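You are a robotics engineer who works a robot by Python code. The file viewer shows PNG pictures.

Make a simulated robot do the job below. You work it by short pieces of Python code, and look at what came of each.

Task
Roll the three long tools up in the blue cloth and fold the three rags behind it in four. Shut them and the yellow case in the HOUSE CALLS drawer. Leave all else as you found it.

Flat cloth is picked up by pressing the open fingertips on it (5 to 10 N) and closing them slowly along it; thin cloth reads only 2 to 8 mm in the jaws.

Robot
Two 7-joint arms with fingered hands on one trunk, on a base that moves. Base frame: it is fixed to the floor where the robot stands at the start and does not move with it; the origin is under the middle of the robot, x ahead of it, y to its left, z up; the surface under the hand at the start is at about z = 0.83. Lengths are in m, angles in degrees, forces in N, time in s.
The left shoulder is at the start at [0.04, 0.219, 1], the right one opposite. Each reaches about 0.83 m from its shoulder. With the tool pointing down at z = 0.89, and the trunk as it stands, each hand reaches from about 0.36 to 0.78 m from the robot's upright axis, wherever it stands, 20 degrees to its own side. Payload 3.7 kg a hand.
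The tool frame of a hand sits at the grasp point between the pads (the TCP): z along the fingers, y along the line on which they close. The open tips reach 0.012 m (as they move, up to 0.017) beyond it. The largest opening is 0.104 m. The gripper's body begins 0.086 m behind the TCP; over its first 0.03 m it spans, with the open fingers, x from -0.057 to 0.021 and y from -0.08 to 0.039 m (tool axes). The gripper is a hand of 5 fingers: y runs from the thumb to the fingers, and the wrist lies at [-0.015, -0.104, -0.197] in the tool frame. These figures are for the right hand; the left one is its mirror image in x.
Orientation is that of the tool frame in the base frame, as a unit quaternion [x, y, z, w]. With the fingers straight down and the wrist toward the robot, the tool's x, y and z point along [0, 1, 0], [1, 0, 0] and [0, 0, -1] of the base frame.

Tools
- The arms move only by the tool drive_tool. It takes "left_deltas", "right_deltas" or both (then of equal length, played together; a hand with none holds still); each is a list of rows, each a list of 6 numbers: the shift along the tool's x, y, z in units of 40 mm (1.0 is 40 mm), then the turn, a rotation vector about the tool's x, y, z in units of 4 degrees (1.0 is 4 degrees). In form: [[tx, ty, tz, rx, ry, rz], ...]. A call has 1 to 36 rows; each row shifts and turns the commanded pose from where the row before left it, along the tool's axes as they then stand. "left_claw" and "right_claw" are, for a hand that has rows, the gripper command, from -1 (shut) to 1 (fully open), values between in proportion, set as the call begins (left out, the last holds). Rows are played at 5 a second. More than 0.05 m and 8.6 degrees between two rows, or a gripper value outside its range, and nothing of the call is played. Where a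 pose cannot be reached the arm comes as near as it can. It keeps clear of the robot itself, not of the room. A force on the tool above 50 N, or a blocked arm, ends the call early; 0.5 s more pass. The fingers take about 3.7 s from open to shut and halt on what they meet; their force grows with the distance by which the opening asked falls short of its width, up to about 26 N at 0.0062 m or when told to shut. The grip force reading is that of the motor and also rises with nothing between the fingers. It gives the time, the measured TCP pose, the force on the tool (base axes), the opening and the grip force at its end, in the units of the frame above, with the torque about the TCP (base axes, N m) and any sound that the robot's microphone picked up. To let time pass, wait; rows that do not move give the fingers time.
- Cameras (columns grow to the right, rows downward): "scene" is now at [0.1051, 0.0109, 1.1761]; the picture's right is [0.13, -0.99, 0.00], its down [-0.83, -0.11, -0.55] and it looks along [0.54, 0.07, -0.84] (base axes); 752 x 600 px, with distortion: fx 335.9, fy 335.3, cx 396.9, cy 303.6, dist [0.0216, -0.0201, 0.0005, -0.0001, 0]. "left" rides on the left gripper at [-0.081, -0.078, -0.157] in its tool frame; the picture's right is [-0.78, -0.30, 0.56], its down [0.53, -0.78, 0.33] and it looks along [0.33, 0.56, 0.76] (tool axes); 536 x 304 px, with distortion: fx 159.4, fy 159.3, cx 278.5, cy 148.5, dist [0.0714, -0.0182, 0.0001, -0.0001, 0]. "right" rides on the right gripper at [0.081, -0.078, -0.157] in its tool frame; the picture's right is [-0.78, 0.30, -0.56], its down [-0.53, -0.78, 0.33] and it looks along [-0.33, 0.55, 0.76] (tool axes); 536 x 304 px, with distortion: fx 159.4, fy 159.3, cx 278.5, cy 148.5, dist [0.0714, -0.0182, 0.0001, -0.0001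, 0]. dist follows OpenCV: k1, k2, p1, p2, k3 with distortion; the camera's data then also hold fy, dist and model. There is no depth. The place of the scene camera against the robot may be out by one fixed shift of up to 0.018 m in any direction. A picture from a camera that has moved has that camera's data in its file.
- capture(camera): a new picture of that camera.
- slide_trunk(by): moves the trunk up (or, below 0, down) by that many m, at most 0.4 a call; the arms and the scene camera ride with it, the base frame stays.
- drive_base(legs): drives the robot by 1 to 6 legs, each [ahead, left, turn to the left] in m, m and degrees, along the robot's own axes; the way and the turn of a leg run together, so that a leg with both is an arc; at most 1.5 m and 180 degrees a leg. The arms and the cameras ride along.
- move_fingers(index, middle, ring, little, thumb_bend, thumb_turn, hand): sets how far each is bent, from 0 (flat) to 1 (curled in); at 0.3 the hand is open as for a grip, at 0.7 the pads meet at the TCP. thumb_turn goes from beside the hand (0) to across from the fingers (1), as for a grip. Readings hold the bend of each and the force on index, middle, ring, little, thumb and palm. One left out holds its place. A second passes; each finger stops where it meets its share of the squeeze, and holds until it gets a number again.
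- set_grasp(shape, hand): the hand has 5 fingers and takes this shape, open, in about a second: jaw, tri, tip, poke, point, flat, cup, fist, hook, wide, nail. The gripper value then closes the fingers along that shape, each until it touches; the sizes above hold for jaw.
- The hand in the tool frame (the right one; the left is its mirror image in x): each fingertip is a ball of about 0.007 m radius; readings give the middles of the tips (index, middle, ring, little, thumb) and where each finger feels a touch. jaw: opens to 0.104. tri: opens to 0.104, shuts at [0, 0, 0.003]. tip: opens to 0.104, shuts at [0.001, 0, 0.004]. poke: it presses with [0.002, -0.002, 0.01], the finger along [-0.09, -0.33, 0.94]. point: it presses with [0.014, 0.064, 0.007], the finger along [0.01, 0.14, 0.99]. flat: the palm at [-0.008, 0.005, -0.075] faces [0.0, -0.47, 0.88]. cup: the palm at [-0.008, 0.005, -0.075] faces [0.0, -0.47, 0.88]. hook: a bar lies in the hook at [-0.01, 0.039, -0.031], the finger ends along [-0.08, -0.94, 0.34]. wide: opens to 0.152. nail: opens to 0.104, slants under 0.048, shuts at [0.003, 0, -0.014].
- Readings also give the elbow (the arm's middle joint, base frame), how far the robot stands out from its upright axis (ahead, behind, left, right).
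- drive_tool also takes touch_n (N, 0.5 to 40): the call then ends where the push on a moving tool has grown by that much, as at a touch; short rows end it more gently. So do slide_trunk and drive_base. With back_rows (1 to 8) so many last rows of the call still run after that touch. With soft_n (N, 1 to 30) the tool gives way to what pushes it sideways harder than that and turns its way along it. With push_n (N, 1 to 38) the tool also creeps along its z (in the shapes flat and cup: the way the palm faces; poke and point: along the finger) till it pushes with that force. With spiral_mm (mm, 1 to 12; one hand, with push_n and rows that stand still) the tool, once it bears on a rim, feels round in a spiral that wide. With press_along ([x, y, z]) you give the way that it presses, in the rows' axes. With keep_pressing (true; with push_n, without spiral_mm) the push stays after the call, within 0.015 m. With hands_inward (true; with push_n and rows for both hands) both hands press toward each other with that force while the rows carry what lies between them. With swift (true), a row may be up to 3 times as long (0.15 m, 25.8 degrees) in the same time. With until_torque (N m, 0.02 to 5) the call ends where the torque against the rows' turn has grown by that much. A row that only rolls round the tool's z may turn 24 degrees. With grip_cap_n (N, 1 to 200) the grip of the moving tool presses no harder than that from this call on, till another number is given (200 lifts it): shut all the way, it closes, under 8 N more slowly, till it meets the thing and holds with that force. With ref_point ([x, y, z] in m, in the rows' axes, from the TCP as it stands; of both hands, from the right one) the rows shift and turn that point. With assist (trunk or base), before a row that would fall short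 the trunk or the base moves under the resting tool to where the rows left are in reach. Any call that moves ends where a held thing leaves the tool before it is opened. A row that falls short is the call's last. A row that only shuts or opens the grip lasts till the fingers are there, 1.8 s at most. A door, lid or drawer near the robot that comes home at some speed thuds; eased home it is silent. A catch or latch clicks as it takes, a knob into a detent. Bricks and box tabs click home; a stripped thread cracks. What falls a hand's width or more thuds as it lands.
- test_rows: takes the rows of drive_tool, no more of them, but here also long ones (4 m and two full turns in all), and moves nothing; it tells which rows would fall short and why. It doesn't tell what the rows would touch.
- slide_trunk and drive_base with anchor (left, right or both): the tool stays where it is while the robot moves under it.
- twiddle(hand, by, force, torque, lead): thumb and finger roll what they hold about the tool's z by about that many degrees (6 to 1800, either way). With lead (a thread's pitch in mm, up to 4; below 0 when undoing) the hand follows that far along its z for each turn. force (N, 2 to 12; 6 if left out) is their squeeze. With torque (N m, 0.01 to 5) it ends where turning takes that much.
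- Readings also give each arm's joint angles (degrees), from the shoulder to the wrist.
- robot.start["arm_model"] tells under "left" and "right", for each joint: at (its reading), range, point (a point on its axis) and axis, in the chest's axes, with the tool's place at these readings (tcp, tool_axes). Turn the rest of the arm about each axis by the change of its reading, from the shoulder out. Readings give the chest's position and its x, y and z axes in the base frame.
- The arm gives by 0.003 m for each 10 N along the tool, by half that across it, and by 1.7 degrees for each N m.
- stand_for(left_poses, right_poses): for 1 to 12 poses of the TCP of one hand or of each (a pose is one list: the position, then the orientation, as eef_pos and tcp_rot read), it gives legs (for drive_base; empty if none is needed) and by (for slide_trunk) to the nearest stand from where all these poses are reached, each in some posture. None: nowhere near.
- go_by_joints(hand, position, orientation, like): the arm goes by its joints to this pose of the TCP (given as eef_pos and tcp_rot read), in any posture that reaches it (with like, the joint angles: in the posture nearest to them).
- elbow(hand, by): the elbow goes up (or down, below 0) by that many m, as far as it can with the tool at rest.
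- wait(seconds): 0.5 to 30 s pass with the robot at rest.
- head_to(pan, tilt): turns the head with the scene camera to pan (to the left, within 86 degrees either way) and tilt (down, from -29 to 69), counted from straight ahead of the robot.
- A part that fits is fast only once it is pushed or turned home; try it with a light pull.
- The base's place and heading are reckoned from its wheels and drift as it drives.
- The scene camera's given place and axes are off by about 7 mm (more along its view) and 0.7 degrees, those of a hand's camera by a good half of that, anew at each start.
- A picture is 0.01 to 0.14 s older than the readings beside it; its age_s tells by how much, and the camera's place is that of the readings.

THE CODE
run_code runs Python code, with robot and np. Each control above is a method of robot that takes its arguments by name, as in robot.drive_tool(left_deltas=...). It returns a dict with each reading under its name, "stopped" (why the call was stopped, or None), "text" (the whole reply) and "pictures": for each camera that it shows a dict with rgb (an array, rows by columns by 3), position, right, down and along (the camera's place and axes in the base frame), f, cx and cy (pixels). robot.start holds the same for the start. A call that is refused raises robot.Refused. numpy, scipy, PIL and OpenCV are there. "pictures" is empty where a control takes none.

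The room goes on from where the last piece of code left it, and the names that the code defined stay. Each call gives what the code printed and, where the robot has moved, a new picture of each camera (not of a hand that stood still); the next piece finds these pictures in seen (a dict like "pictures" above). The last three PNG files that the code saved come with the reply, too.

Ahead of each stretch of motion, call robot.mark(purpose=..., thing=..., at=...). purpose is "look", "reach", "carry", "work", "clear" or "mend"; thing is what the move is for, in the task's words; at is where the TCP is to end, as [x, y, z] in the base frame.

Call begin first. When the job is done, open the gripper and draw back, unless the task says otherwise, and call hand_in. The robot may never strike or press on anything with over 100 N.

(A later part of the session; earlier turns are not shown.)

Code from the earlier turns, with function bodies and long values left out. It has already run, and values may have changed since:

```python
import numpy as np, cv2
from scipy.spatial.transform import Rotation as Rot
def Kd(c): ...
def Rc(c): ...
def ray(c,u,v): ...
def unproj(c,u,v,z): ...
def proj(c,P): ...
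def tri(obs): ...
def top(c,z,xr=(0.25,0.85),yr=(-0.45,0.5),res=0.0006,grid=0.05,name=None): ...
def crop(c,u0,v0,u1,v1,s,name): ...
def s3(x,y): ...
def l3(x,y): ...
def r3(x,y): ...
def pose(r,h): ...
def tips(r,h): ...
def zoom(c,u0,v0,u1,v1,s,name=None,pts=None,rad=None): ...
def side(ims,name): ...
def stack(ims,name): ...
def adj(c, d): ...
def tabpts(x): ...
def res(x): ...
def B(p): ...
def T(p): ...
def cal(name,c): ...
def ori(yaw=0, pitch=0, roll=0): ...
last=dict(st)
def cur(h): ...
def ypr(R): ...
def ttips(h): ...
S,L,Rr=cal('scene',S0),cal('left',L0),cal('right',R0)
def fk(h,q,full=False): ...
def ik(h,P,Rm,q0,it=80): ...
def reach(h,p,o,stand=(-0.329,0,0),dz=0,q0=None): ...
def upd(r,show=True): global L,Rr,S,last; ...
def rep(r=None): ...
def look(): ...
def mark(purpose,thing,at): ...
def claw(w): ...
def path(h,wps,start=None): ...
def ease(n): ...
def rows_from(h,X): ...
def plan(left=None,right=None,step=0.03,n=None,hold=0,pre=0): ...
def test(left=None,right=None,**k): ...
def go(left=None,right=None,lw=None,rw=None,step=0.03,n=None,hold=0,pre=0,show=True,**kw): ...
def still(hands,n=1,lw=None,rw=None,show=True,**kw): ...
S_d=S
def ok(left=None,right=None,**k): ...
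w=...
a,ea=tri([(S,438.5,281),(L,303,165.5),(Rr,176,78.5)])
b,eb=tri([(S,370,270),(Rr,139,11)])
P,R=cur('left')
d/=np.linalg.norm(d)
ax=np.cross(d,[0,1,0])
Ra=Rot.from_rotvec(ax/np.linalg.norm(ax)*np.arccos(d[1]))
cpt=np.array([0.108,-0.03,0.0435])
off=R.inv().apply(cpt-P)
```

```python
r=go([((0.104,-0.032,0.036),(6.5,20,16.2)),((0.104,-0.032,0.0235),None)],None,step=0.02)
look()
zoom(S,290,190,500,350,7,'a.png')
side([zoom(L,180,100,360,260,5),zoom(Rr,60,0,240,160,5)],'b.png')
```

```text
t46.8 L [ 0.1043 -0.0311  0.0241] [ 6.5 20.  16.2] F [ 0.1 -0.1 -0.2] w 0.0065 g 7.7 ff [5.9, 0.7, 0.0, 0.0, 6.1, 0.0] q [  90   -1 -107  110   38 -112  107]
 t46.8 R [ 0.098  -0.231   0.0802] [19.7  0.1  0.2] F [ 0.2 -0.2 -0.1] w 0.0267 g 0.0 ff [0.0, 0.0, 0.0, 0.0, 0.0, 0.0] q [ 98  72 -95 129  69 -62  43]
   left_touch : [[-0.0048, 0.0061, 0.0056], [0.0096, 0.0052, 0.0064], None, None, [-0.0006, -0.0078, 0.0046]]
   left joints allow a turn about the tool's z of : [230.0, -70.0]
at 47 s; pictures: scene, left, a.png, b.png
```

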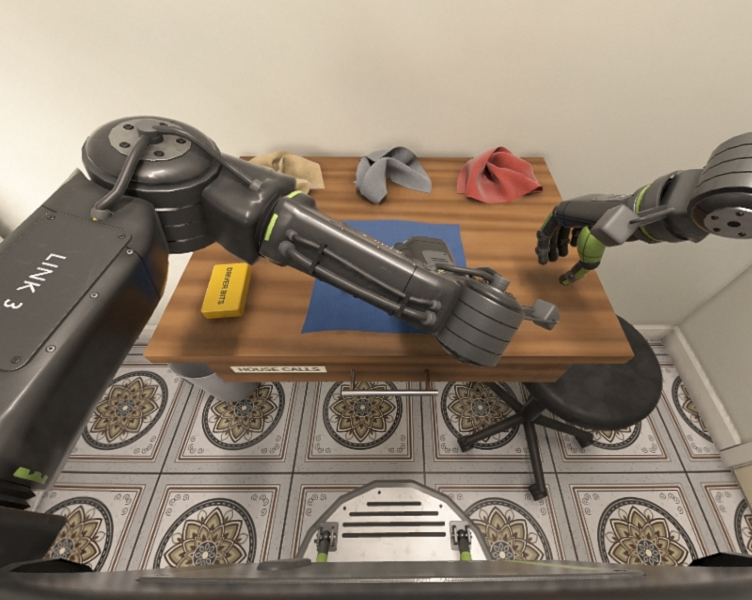

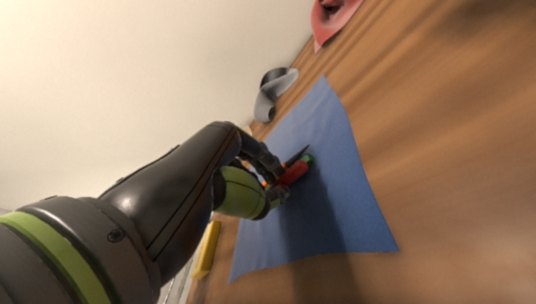

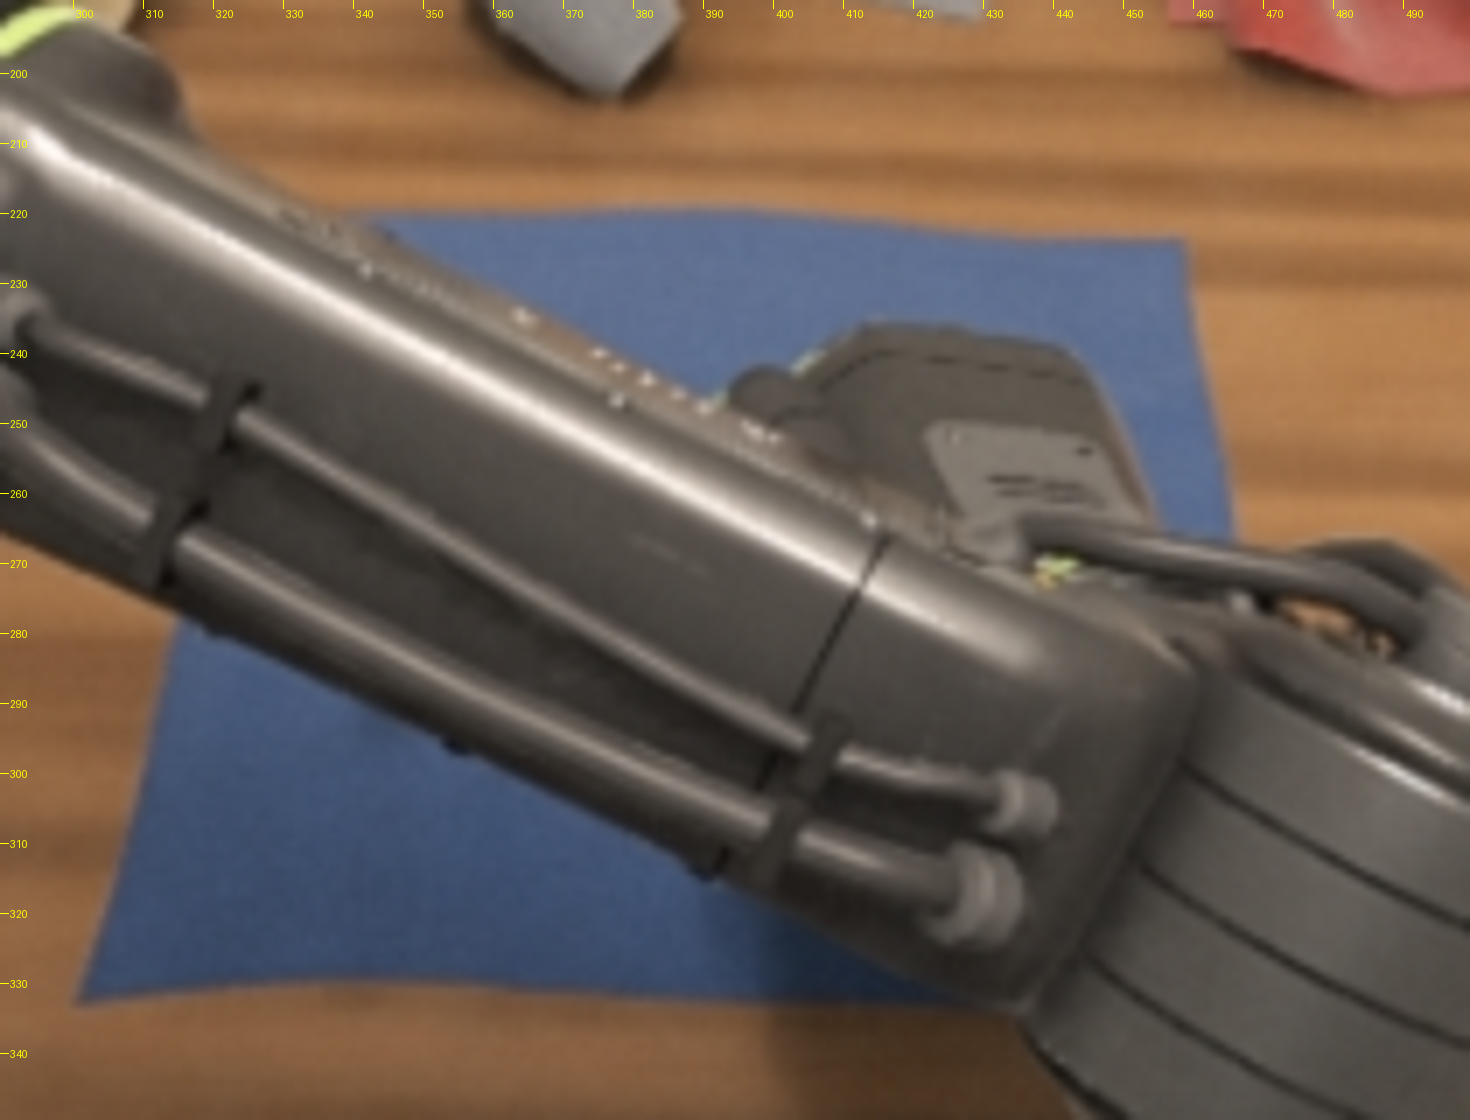

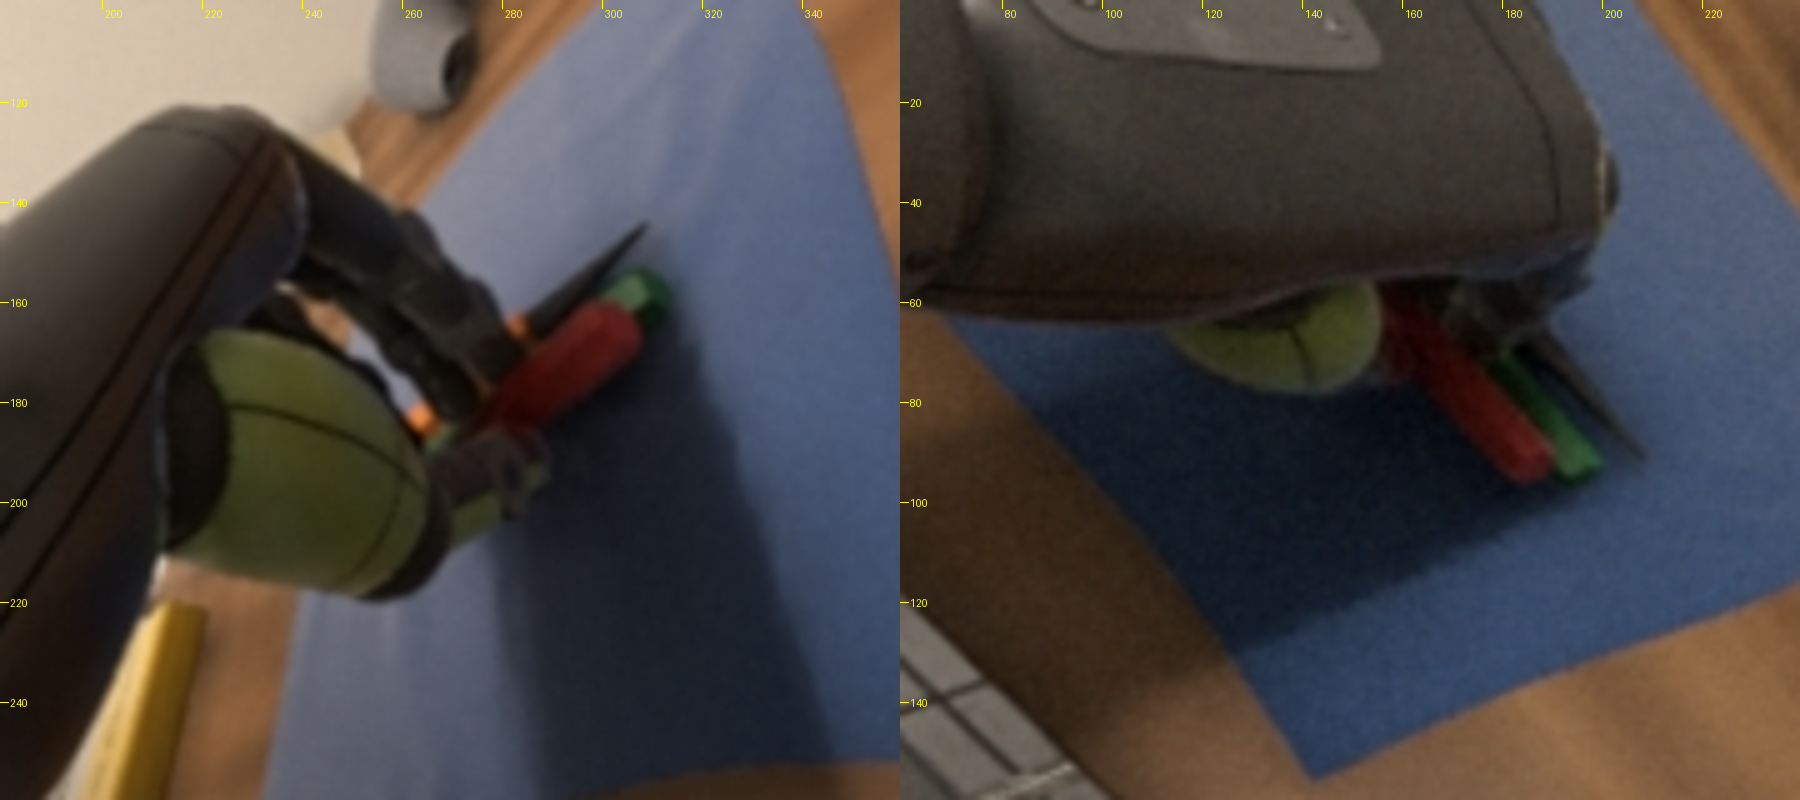

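```python
mark('clear','the red long tool',(0.098,-0.03,0.055))
r=still(['left'],lw=0.02,show=False)
wl=[((0.098,-0.03,0.055),(4,18,14)),((0.08,0.05,0.075),(-15,6,4)),((0.062,0.10,0.05),(-25,0,0))]
wr=[((0.09,-0.22,0.08),(20,0,0)),((0.075,-0.19,0.075),(22,0,0)),((0.055,-0.088,0.05),(25,0,0))]
if ok(wl,wr):
    mark('reach','near edge of the blue cloth',(0.062,0.10,0.05))
    r=go(wl,wr,lw=0.03,rw=0.03)
    look()
    top(S,0.003,xr=(-0.02,0.32),yr=(-0.2,0.2),res=0.0003,grid=0.02,name='a.png')
    side([top(L,0.002,xr=(-0.01,0.19),yr=(-0.04,0.18),res=0.0003,grid=0.02),top(Rr,0.005,xr=(-0.01,0.19),yr=(-0.18,0.04),res=0.0003,grid=0.02)],'b.png')
```

```text
t50.8 L [0.0621 0.0998 0.0497] [-25.    0.1   0.1] F [ 0.3  0.2 -0.1] w 0.0294 g 0.0 ff [0.0, 0.0, 0.0, 0.0, 0.1, 0.0] q [ 95  49 -98 136  54 -69  70]
 t50.8 R [ 0.0544 -0.0872  0.0501] [24.8 -0.2 -0.3] F [ 0.2 -0.4 -0.1] w 0.0297 g 0.1 ff [0.0, 0.0, 0.0, 0.0, 0.0, 0.1] q [ 93  47 -96 136  54 -72  72]
   left joints allow a turn about the tool's z of : [230.0, -100.0]
   right joints allow a turn about the tool's z of : [100.0, -230.0]
at 51 s; pictures: scene, right, left, a.png, b.png
```

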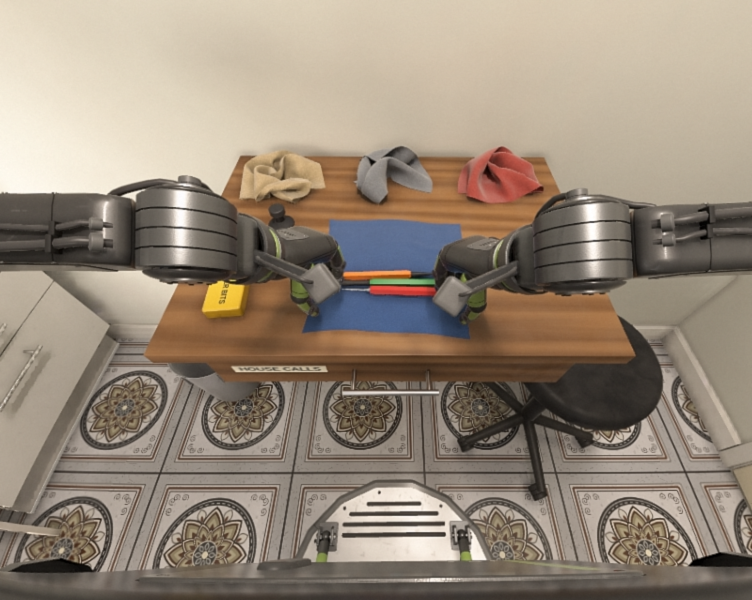

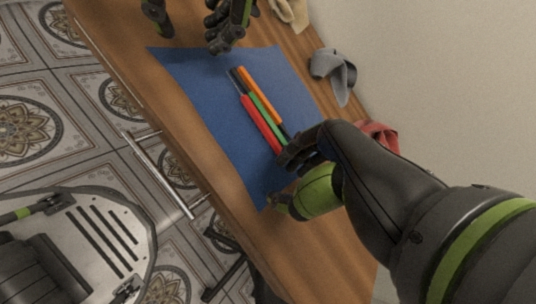

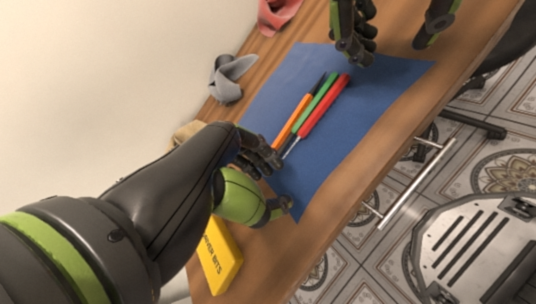

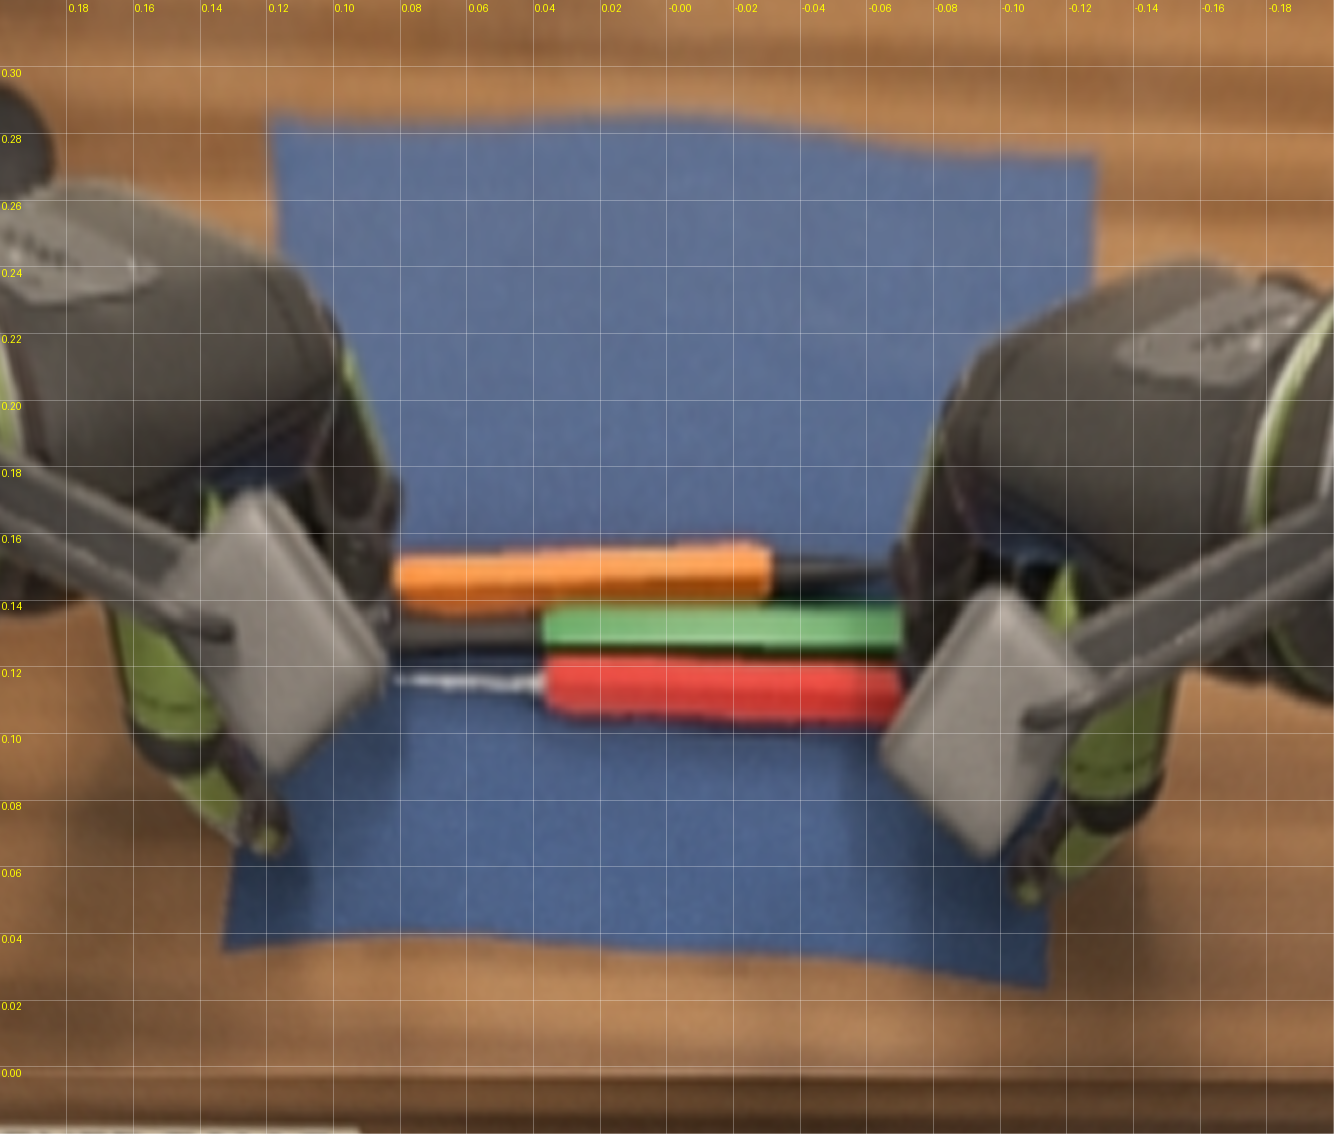

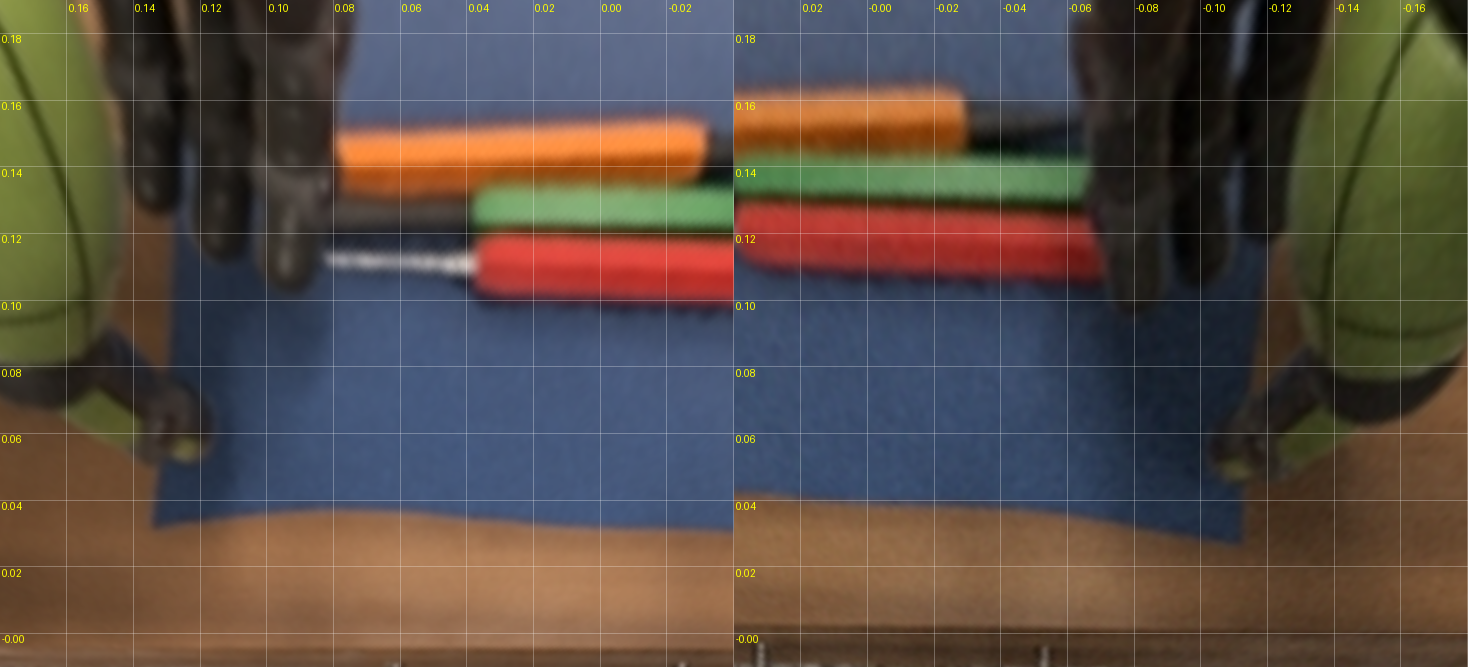

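```python
mark('reach','near edge of the blue cloth',(0.063,0.094,0.011))
r=go([((0.063,0.094,0.03),(-25,0,0)),((0.063,0.094,0.015),None)],[((0.059,-0.080,0.033),(25,0,0)),((0.059,-0.080,0.020),None)],step=0.015)
r=still(['left','right'],n=4,push_n=6)
```

```text
t52.1 L [0.0633 0.094  0.0147] [-25.    0.1   0.1] F [0.  0.4 0.1] w 0.0294 g 0.0 ff [0.0, 0.0, 0.0, 0.1, 0.1, 0.0] q [  90   47 -100  134   47  -68   72]
 t52.1 R [ 0.0593 -0.0798  0.0202] [25.1  0.   0.2] F [ 0.  -0.1 -0.2] w 0.0297 g 0.1 ff [0.1, 0.0, 0.0, 0.0, 0.0, 0.1] q [ 89  45 -98 134  48 -70  72]
   left joints allow a turn about the tool's z of : [230.0, -100.0]
   right joints allow a turn about the tool's z of : [100.0, -230.0]
 t53.2 L [0.0637 0.0939 0.0087] [-25.    0.1   0.1] F [-0.5  0.5  6.6] w 0.03 g 0.1 ff [0.0, 0.0, 0.0, 0.1, 3.1, 0.0] q [  88   47 -101  134   45  -67   72]
 t53.2 R [ 0.0592 -0.0798  0.0156] [25.1  0.1  0.2] F [-0.3  0.2  5.9] w 0.0308 g 0.1 ff [0.0, 0.1, 0.1, 0.0, 0.4, 0.0] q [ 88  45 -99 134  47 -69  72]
   left_mean force : [0.08, 0.31, 1.6]
   left_touch : [None, None, None, None, [-0.0036, -0.0262, 0.0121]]
   right_mean force : [-0.07, -0.31, 3.54]
   right_touch : [None, None, None, None, [0.0041, -0.0266, 0.0115]]
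   left joints allow a turn about the tool's z of : [230.0, -100.0]
   right joints allow a turn about the tool's z of : [100.0, -230.0]
at 53 s; pictures: scene, right, left
```

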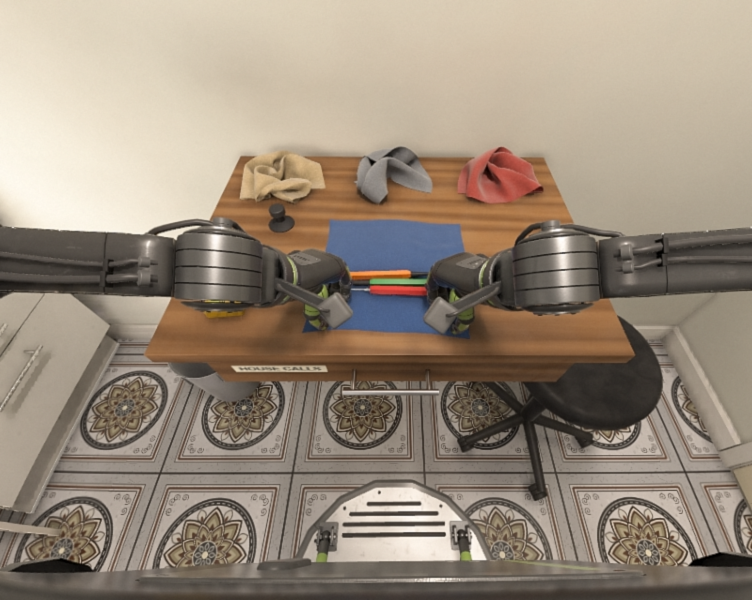

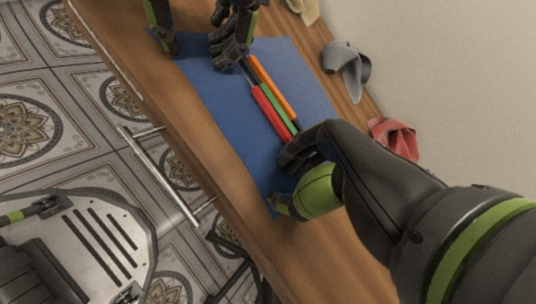

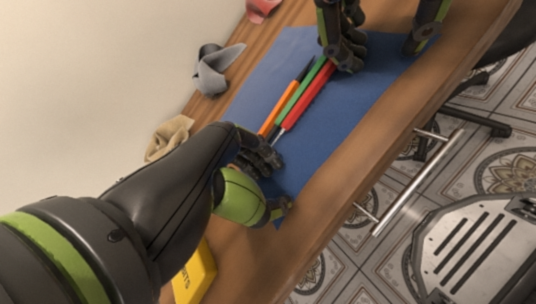

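```python
def hz(s=5,name='b.png',box=(200,100,360,260)):
    side([zoom(L,*box,s),zoom(Rr,*box,s)],name)
r=still(['left','right'],n=7,lw=0,rw=0,push_n=6,grip_cap_n=200)
print(np.array(last['left_fingertips']),np.array(last['right_fingertips']),sep='\n')
look()
zoom(S,270,190,510,360,6,'a.png'); hz()
side([zoom(L,290,0,470,140,5),zoom(Rr,100,0,280,140,5)],'c.png')
```

```text
t56.4 L [0.0635 0.0928 0.0079] [-25.2   0.4  -0.1] F [-0.3 -0.7  8.2] w 0.0 g 25.5 ff [0.0, 0.1, 0.0, 0.1, 0.1, 0.0] q [  88   47 -101  134   45  -67   72]
 t56.4 R [ 0.0598 -0.0794  0.0163] [25.1  0.2  0.1] F [-0.  -0.4  5.7] w 0.0 g 26.0 ff [0.0, 0.0, 0.0, 0.0, 0.1, 0.0] q [ 88  45 -98 134  47 -70  72]
   left_mean force : [-0.42, -0.46, 4.76]
   right_mean force : [-0.22, -0.24, 5.65]
   left joints allow a turn about the tool's z of : [230.0, -100.0]
   right joints allow a turn about the tool's z of : [100.0, -230.0]
[[-0.0075  0.0009  0.0034]
 [ 0.0121 -0.0023  0.0027]
 [ 0.0267 -0.0003  0.    ]
 [ 0.0428  0.0021 -0.0128]
 [ 0.0016  0.0009  0.0005]]
[[ 0.0069  0.0022  0.004 ]
 [-0.0101  0.0008  0.0034]
 [-0.0282 -0.0004  0.0006]
 [-0.0422  0.0007 -0.0117]
 [ 0.     -0.0069  0.0034]]
at 56 s; pictures: scene, right, left, a.png, b.png, c.png
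```

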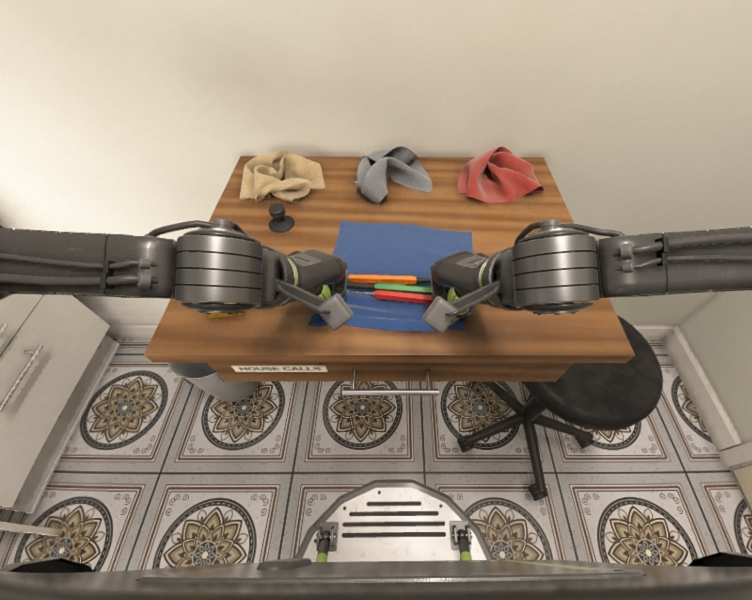

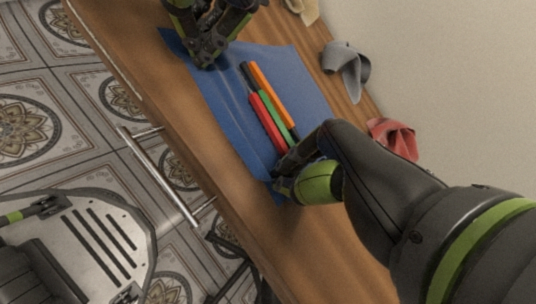

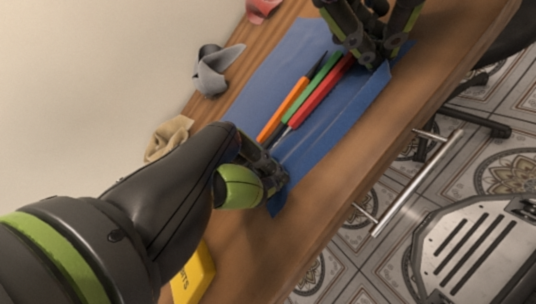

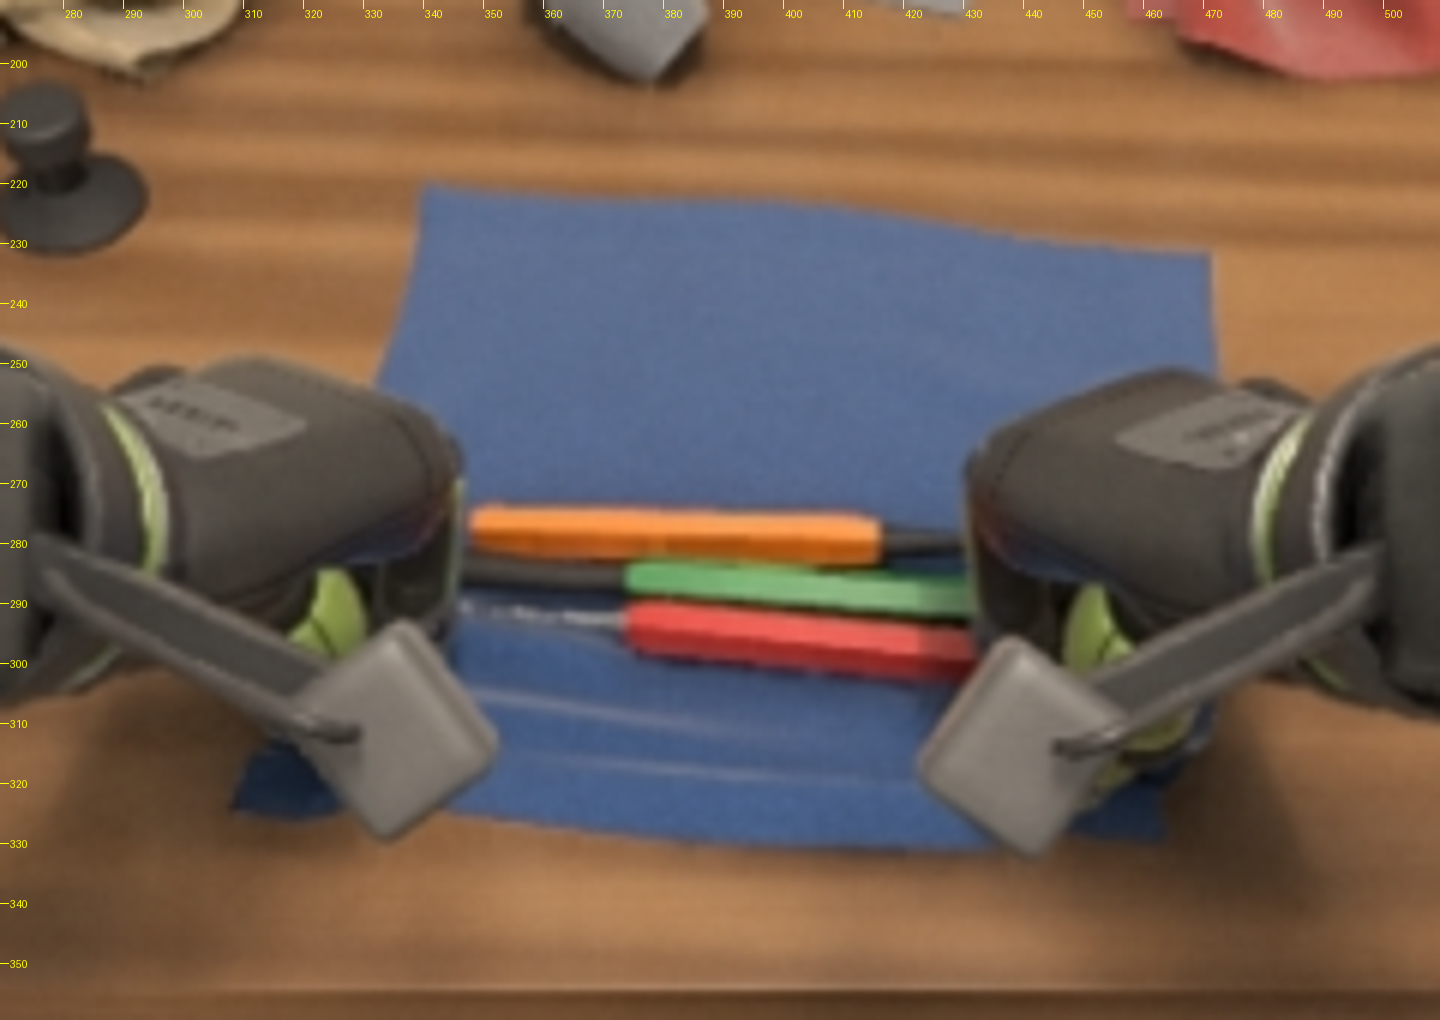

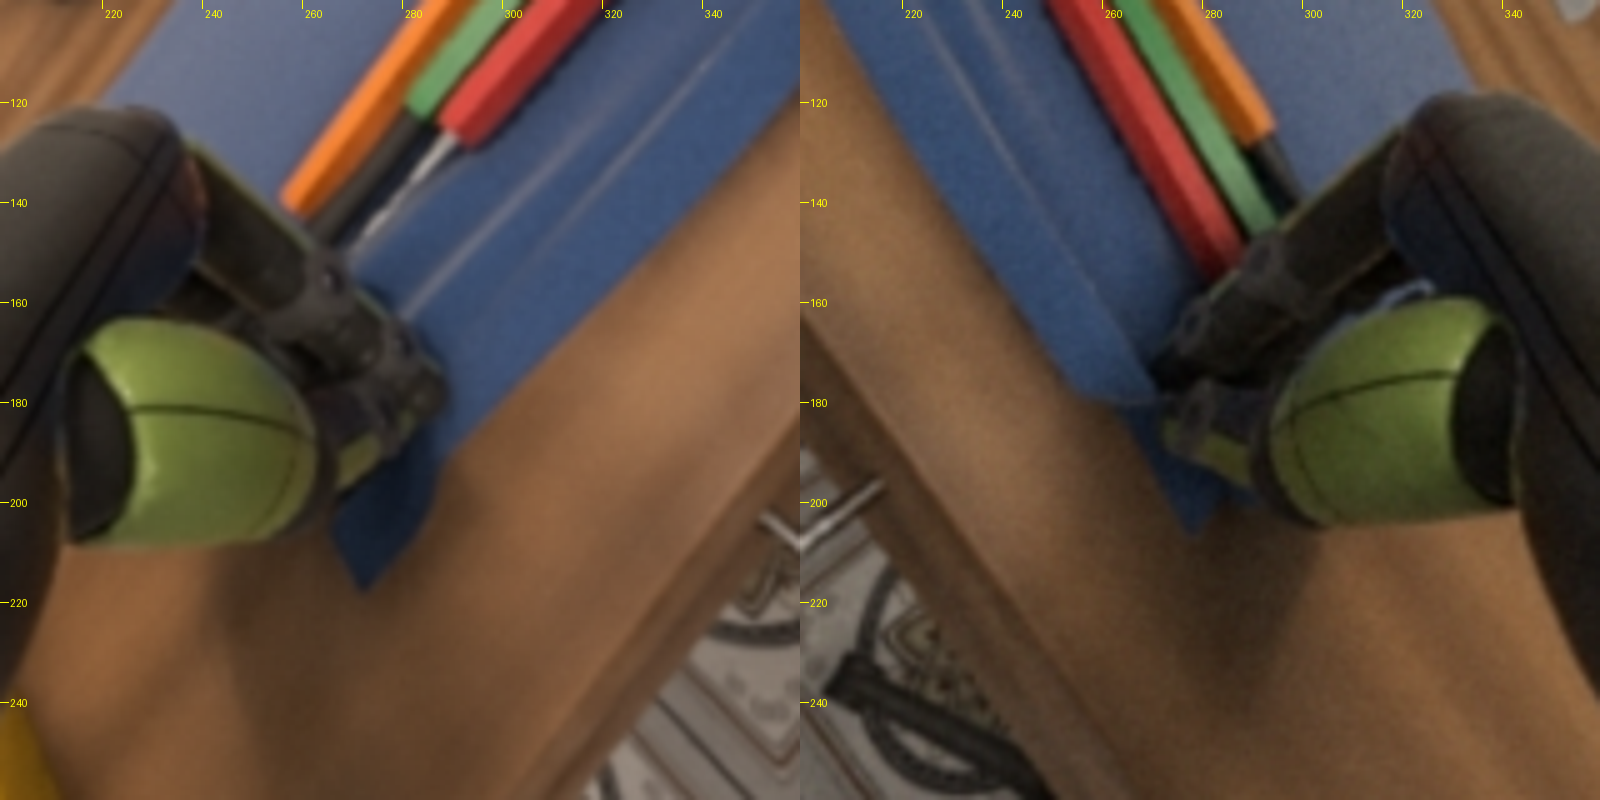

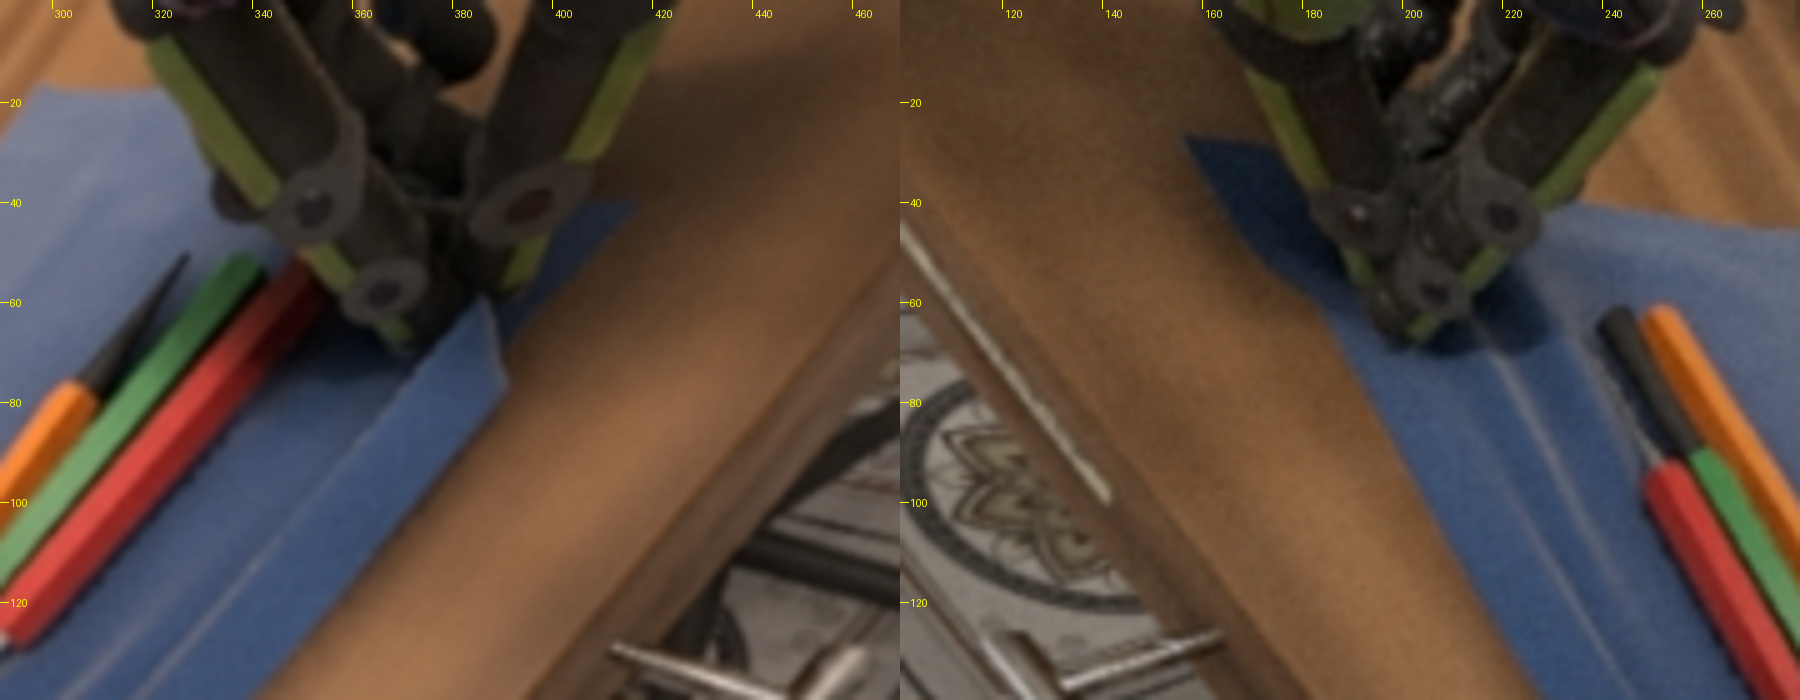

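```python
mark('mend','near edge of the blue cloth',(0.075,0.095,0.011))
r=go([((0.064,0.094,0.022),(-25,0,0))],None,n=2,show=False)
r=go([((0.074,0.096,0.024),(-25,-3,0))],None,n=3,lw=0.032,hold=3)
look()
side([top(L,0.002,xr=(-0.01,0.19),yr=(-0.04,0.18),res=0.0003,grid=0.02),top(Rr,0.005,xr=(-0.01,0.19),yr=(-0.04,0.18),res=0.0003,grid=0.02)],'b.png')
side([zoom(L,200,100,360,260,5,pts=ttips('left')*[1,1,0]),zoom(Rr,100,0,280,140,5)],'c.png')
print(ttips('left'))
```

```text
t58.6 L [0.0741 0.096  0.0239] [-25.   -3.3   0.3] F [-0.1  0.4 -0.2] w 0.0302 g 0.2 ff [0.0, 0.1, 0.1, 0.0, 0.0, 0.0] q [ 92  46 -99 130  55 -68  67]
 t58.6 R [ 0.0601 -0.0793  0.0163] [25.1  0.1  0.1] F [-0.7 -0.9  6.6] w 0.0 g 25.8 ff [0.1, 0.1, 0.0, 0.0, 0.0, 0.1] q [ 88  45 -98 134  47 -70  72]
   left_mean force : [0.14, 0.46, -0.24]
   right_mean force : [-0.72, -0.69, 6.57]
   left joints allow a turn about the tool's z of : [220.0, -110.0]
[[0.0919 0.0812 0.0186]
 [0.0995 0.0962 0.0193]
 [0.107  0.1125 0.0228]
 [0.1149 0.1231 0.034 ]
 [0.052  0.1057 0.0227]]
at 59 s; pictures: scene, left, b.png, c.png
```

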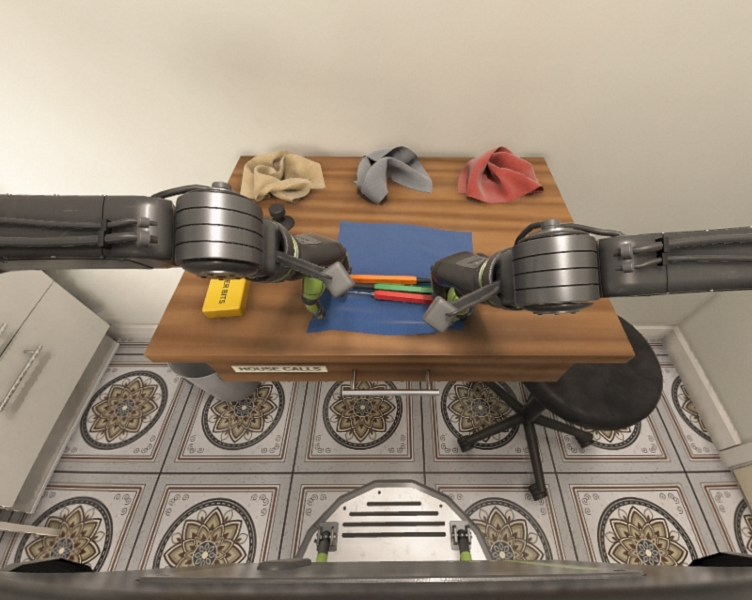

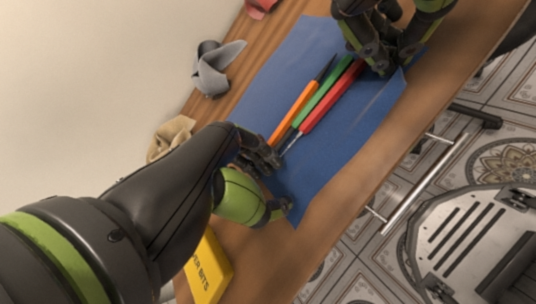

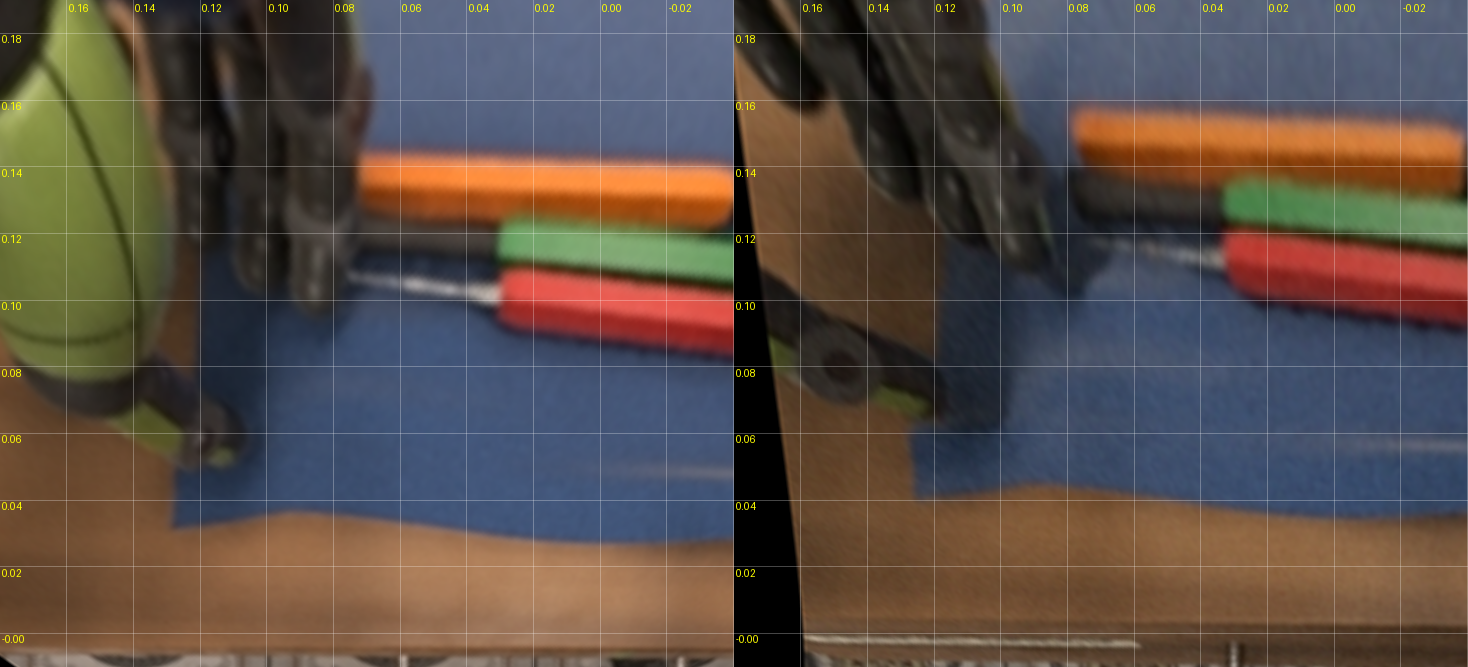

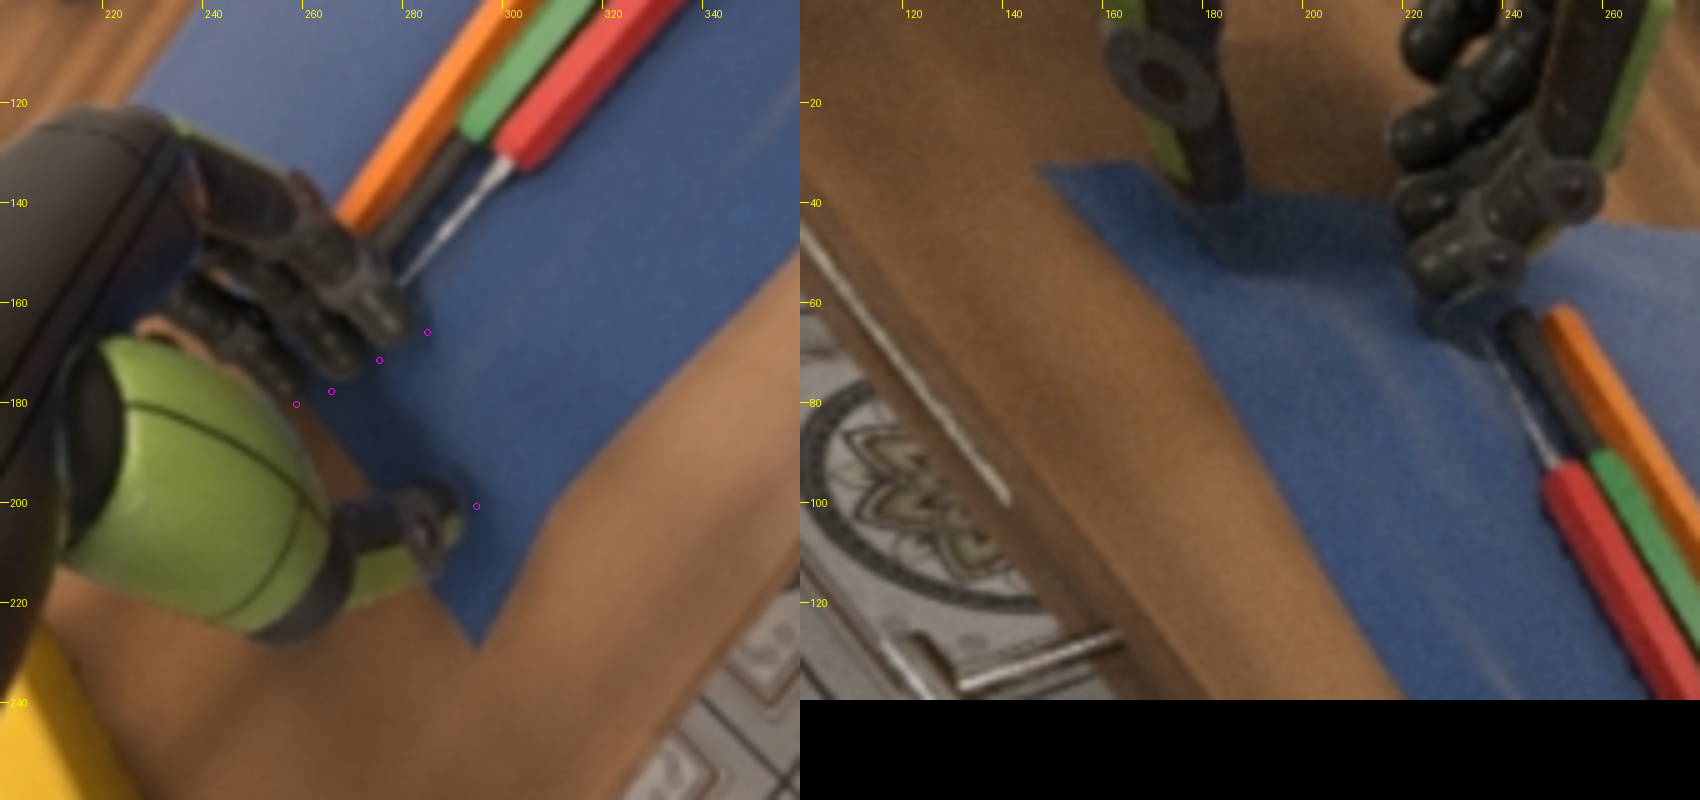

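```python
r=go([((0.066,0.096,0.014),(-25,-2.5,0))],None,step=0.01,show=False)
r=still(['left'],n=4,push_n=7)
r=still(['left'],n=7,lw=0,push_n=7)
print(np.array(last['left_fingertips']))
look()
zoom(S,270,190,510,360,6,'a.png'); hz()
side([zoom(L,290,0,470,140,5),zoom(Rr,100,0,280,140,5)],'c.png')
```

```text
t60.6 L [0.0668 0.0957 0.009 ] [-24.6  -1.8   0. ] F [0. 1. 6.] w 0.0313 g 0.1 ff [0.3, 0.0, 0.1, 0.0, 0.0, 0.0] q [  89   47 -100  132   49  -68   70]
 t60.6 R [ 0.06   -0.0793  0.0163] [25.1  0.2  0.1] F [ 0.  -0.7  6.3] w 0.0 g 26.1 ff [0.0, 0.1, 0.0, 0.1, 0.0, 0.1] q [ 88  45 -98 134  47 -70  72]
   left_mean force : [0.14, 0.46, 3.54]
   right_mean force : [-0.31, -0.72, 6.25]
   left joints allow a turn about the tool's z of : [230.0, -100.0]
 t63.6 L [0.0664 0.0957 0.0095] [-24.8  -2.   -0.1] F [-0.5 -0.7  5.5] w 0.0 g 25.9 ff [0.0, 0.0, 0.1, 0.0, 0.0, 0.0] q [  89   47 -100  132   49  -68   70]
 t63.6 R [ 0.0598 -0.0791  0.0163] [25.3  0.2  0.1] F [0.2 1.2 6.1] w 0.0 g 25.7 ff [0.0, 0.1, 0.0, 0.1, 0.1, 0.1] q [ 88  45 -98 134  46 -70  72]
   left_mean force : [-0.25, 0.15, 7.24]
   right_mean force : [0.35, 0.64, 5.85]
   left joints allow a turn about the tool's z of : [230.0, -100.0]
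[[-0.007   0.0042  0.0051]
 [ 0.013   0.002   0.0041]
 [ 0.0287 -0.0002  0.0013]
 [ 0.043   0.0017 -0.0126]
 [-0.0012 -0.0011  0.0037]]
at 64 s; pictures: scene, left, a.png, b.png, c.png
```

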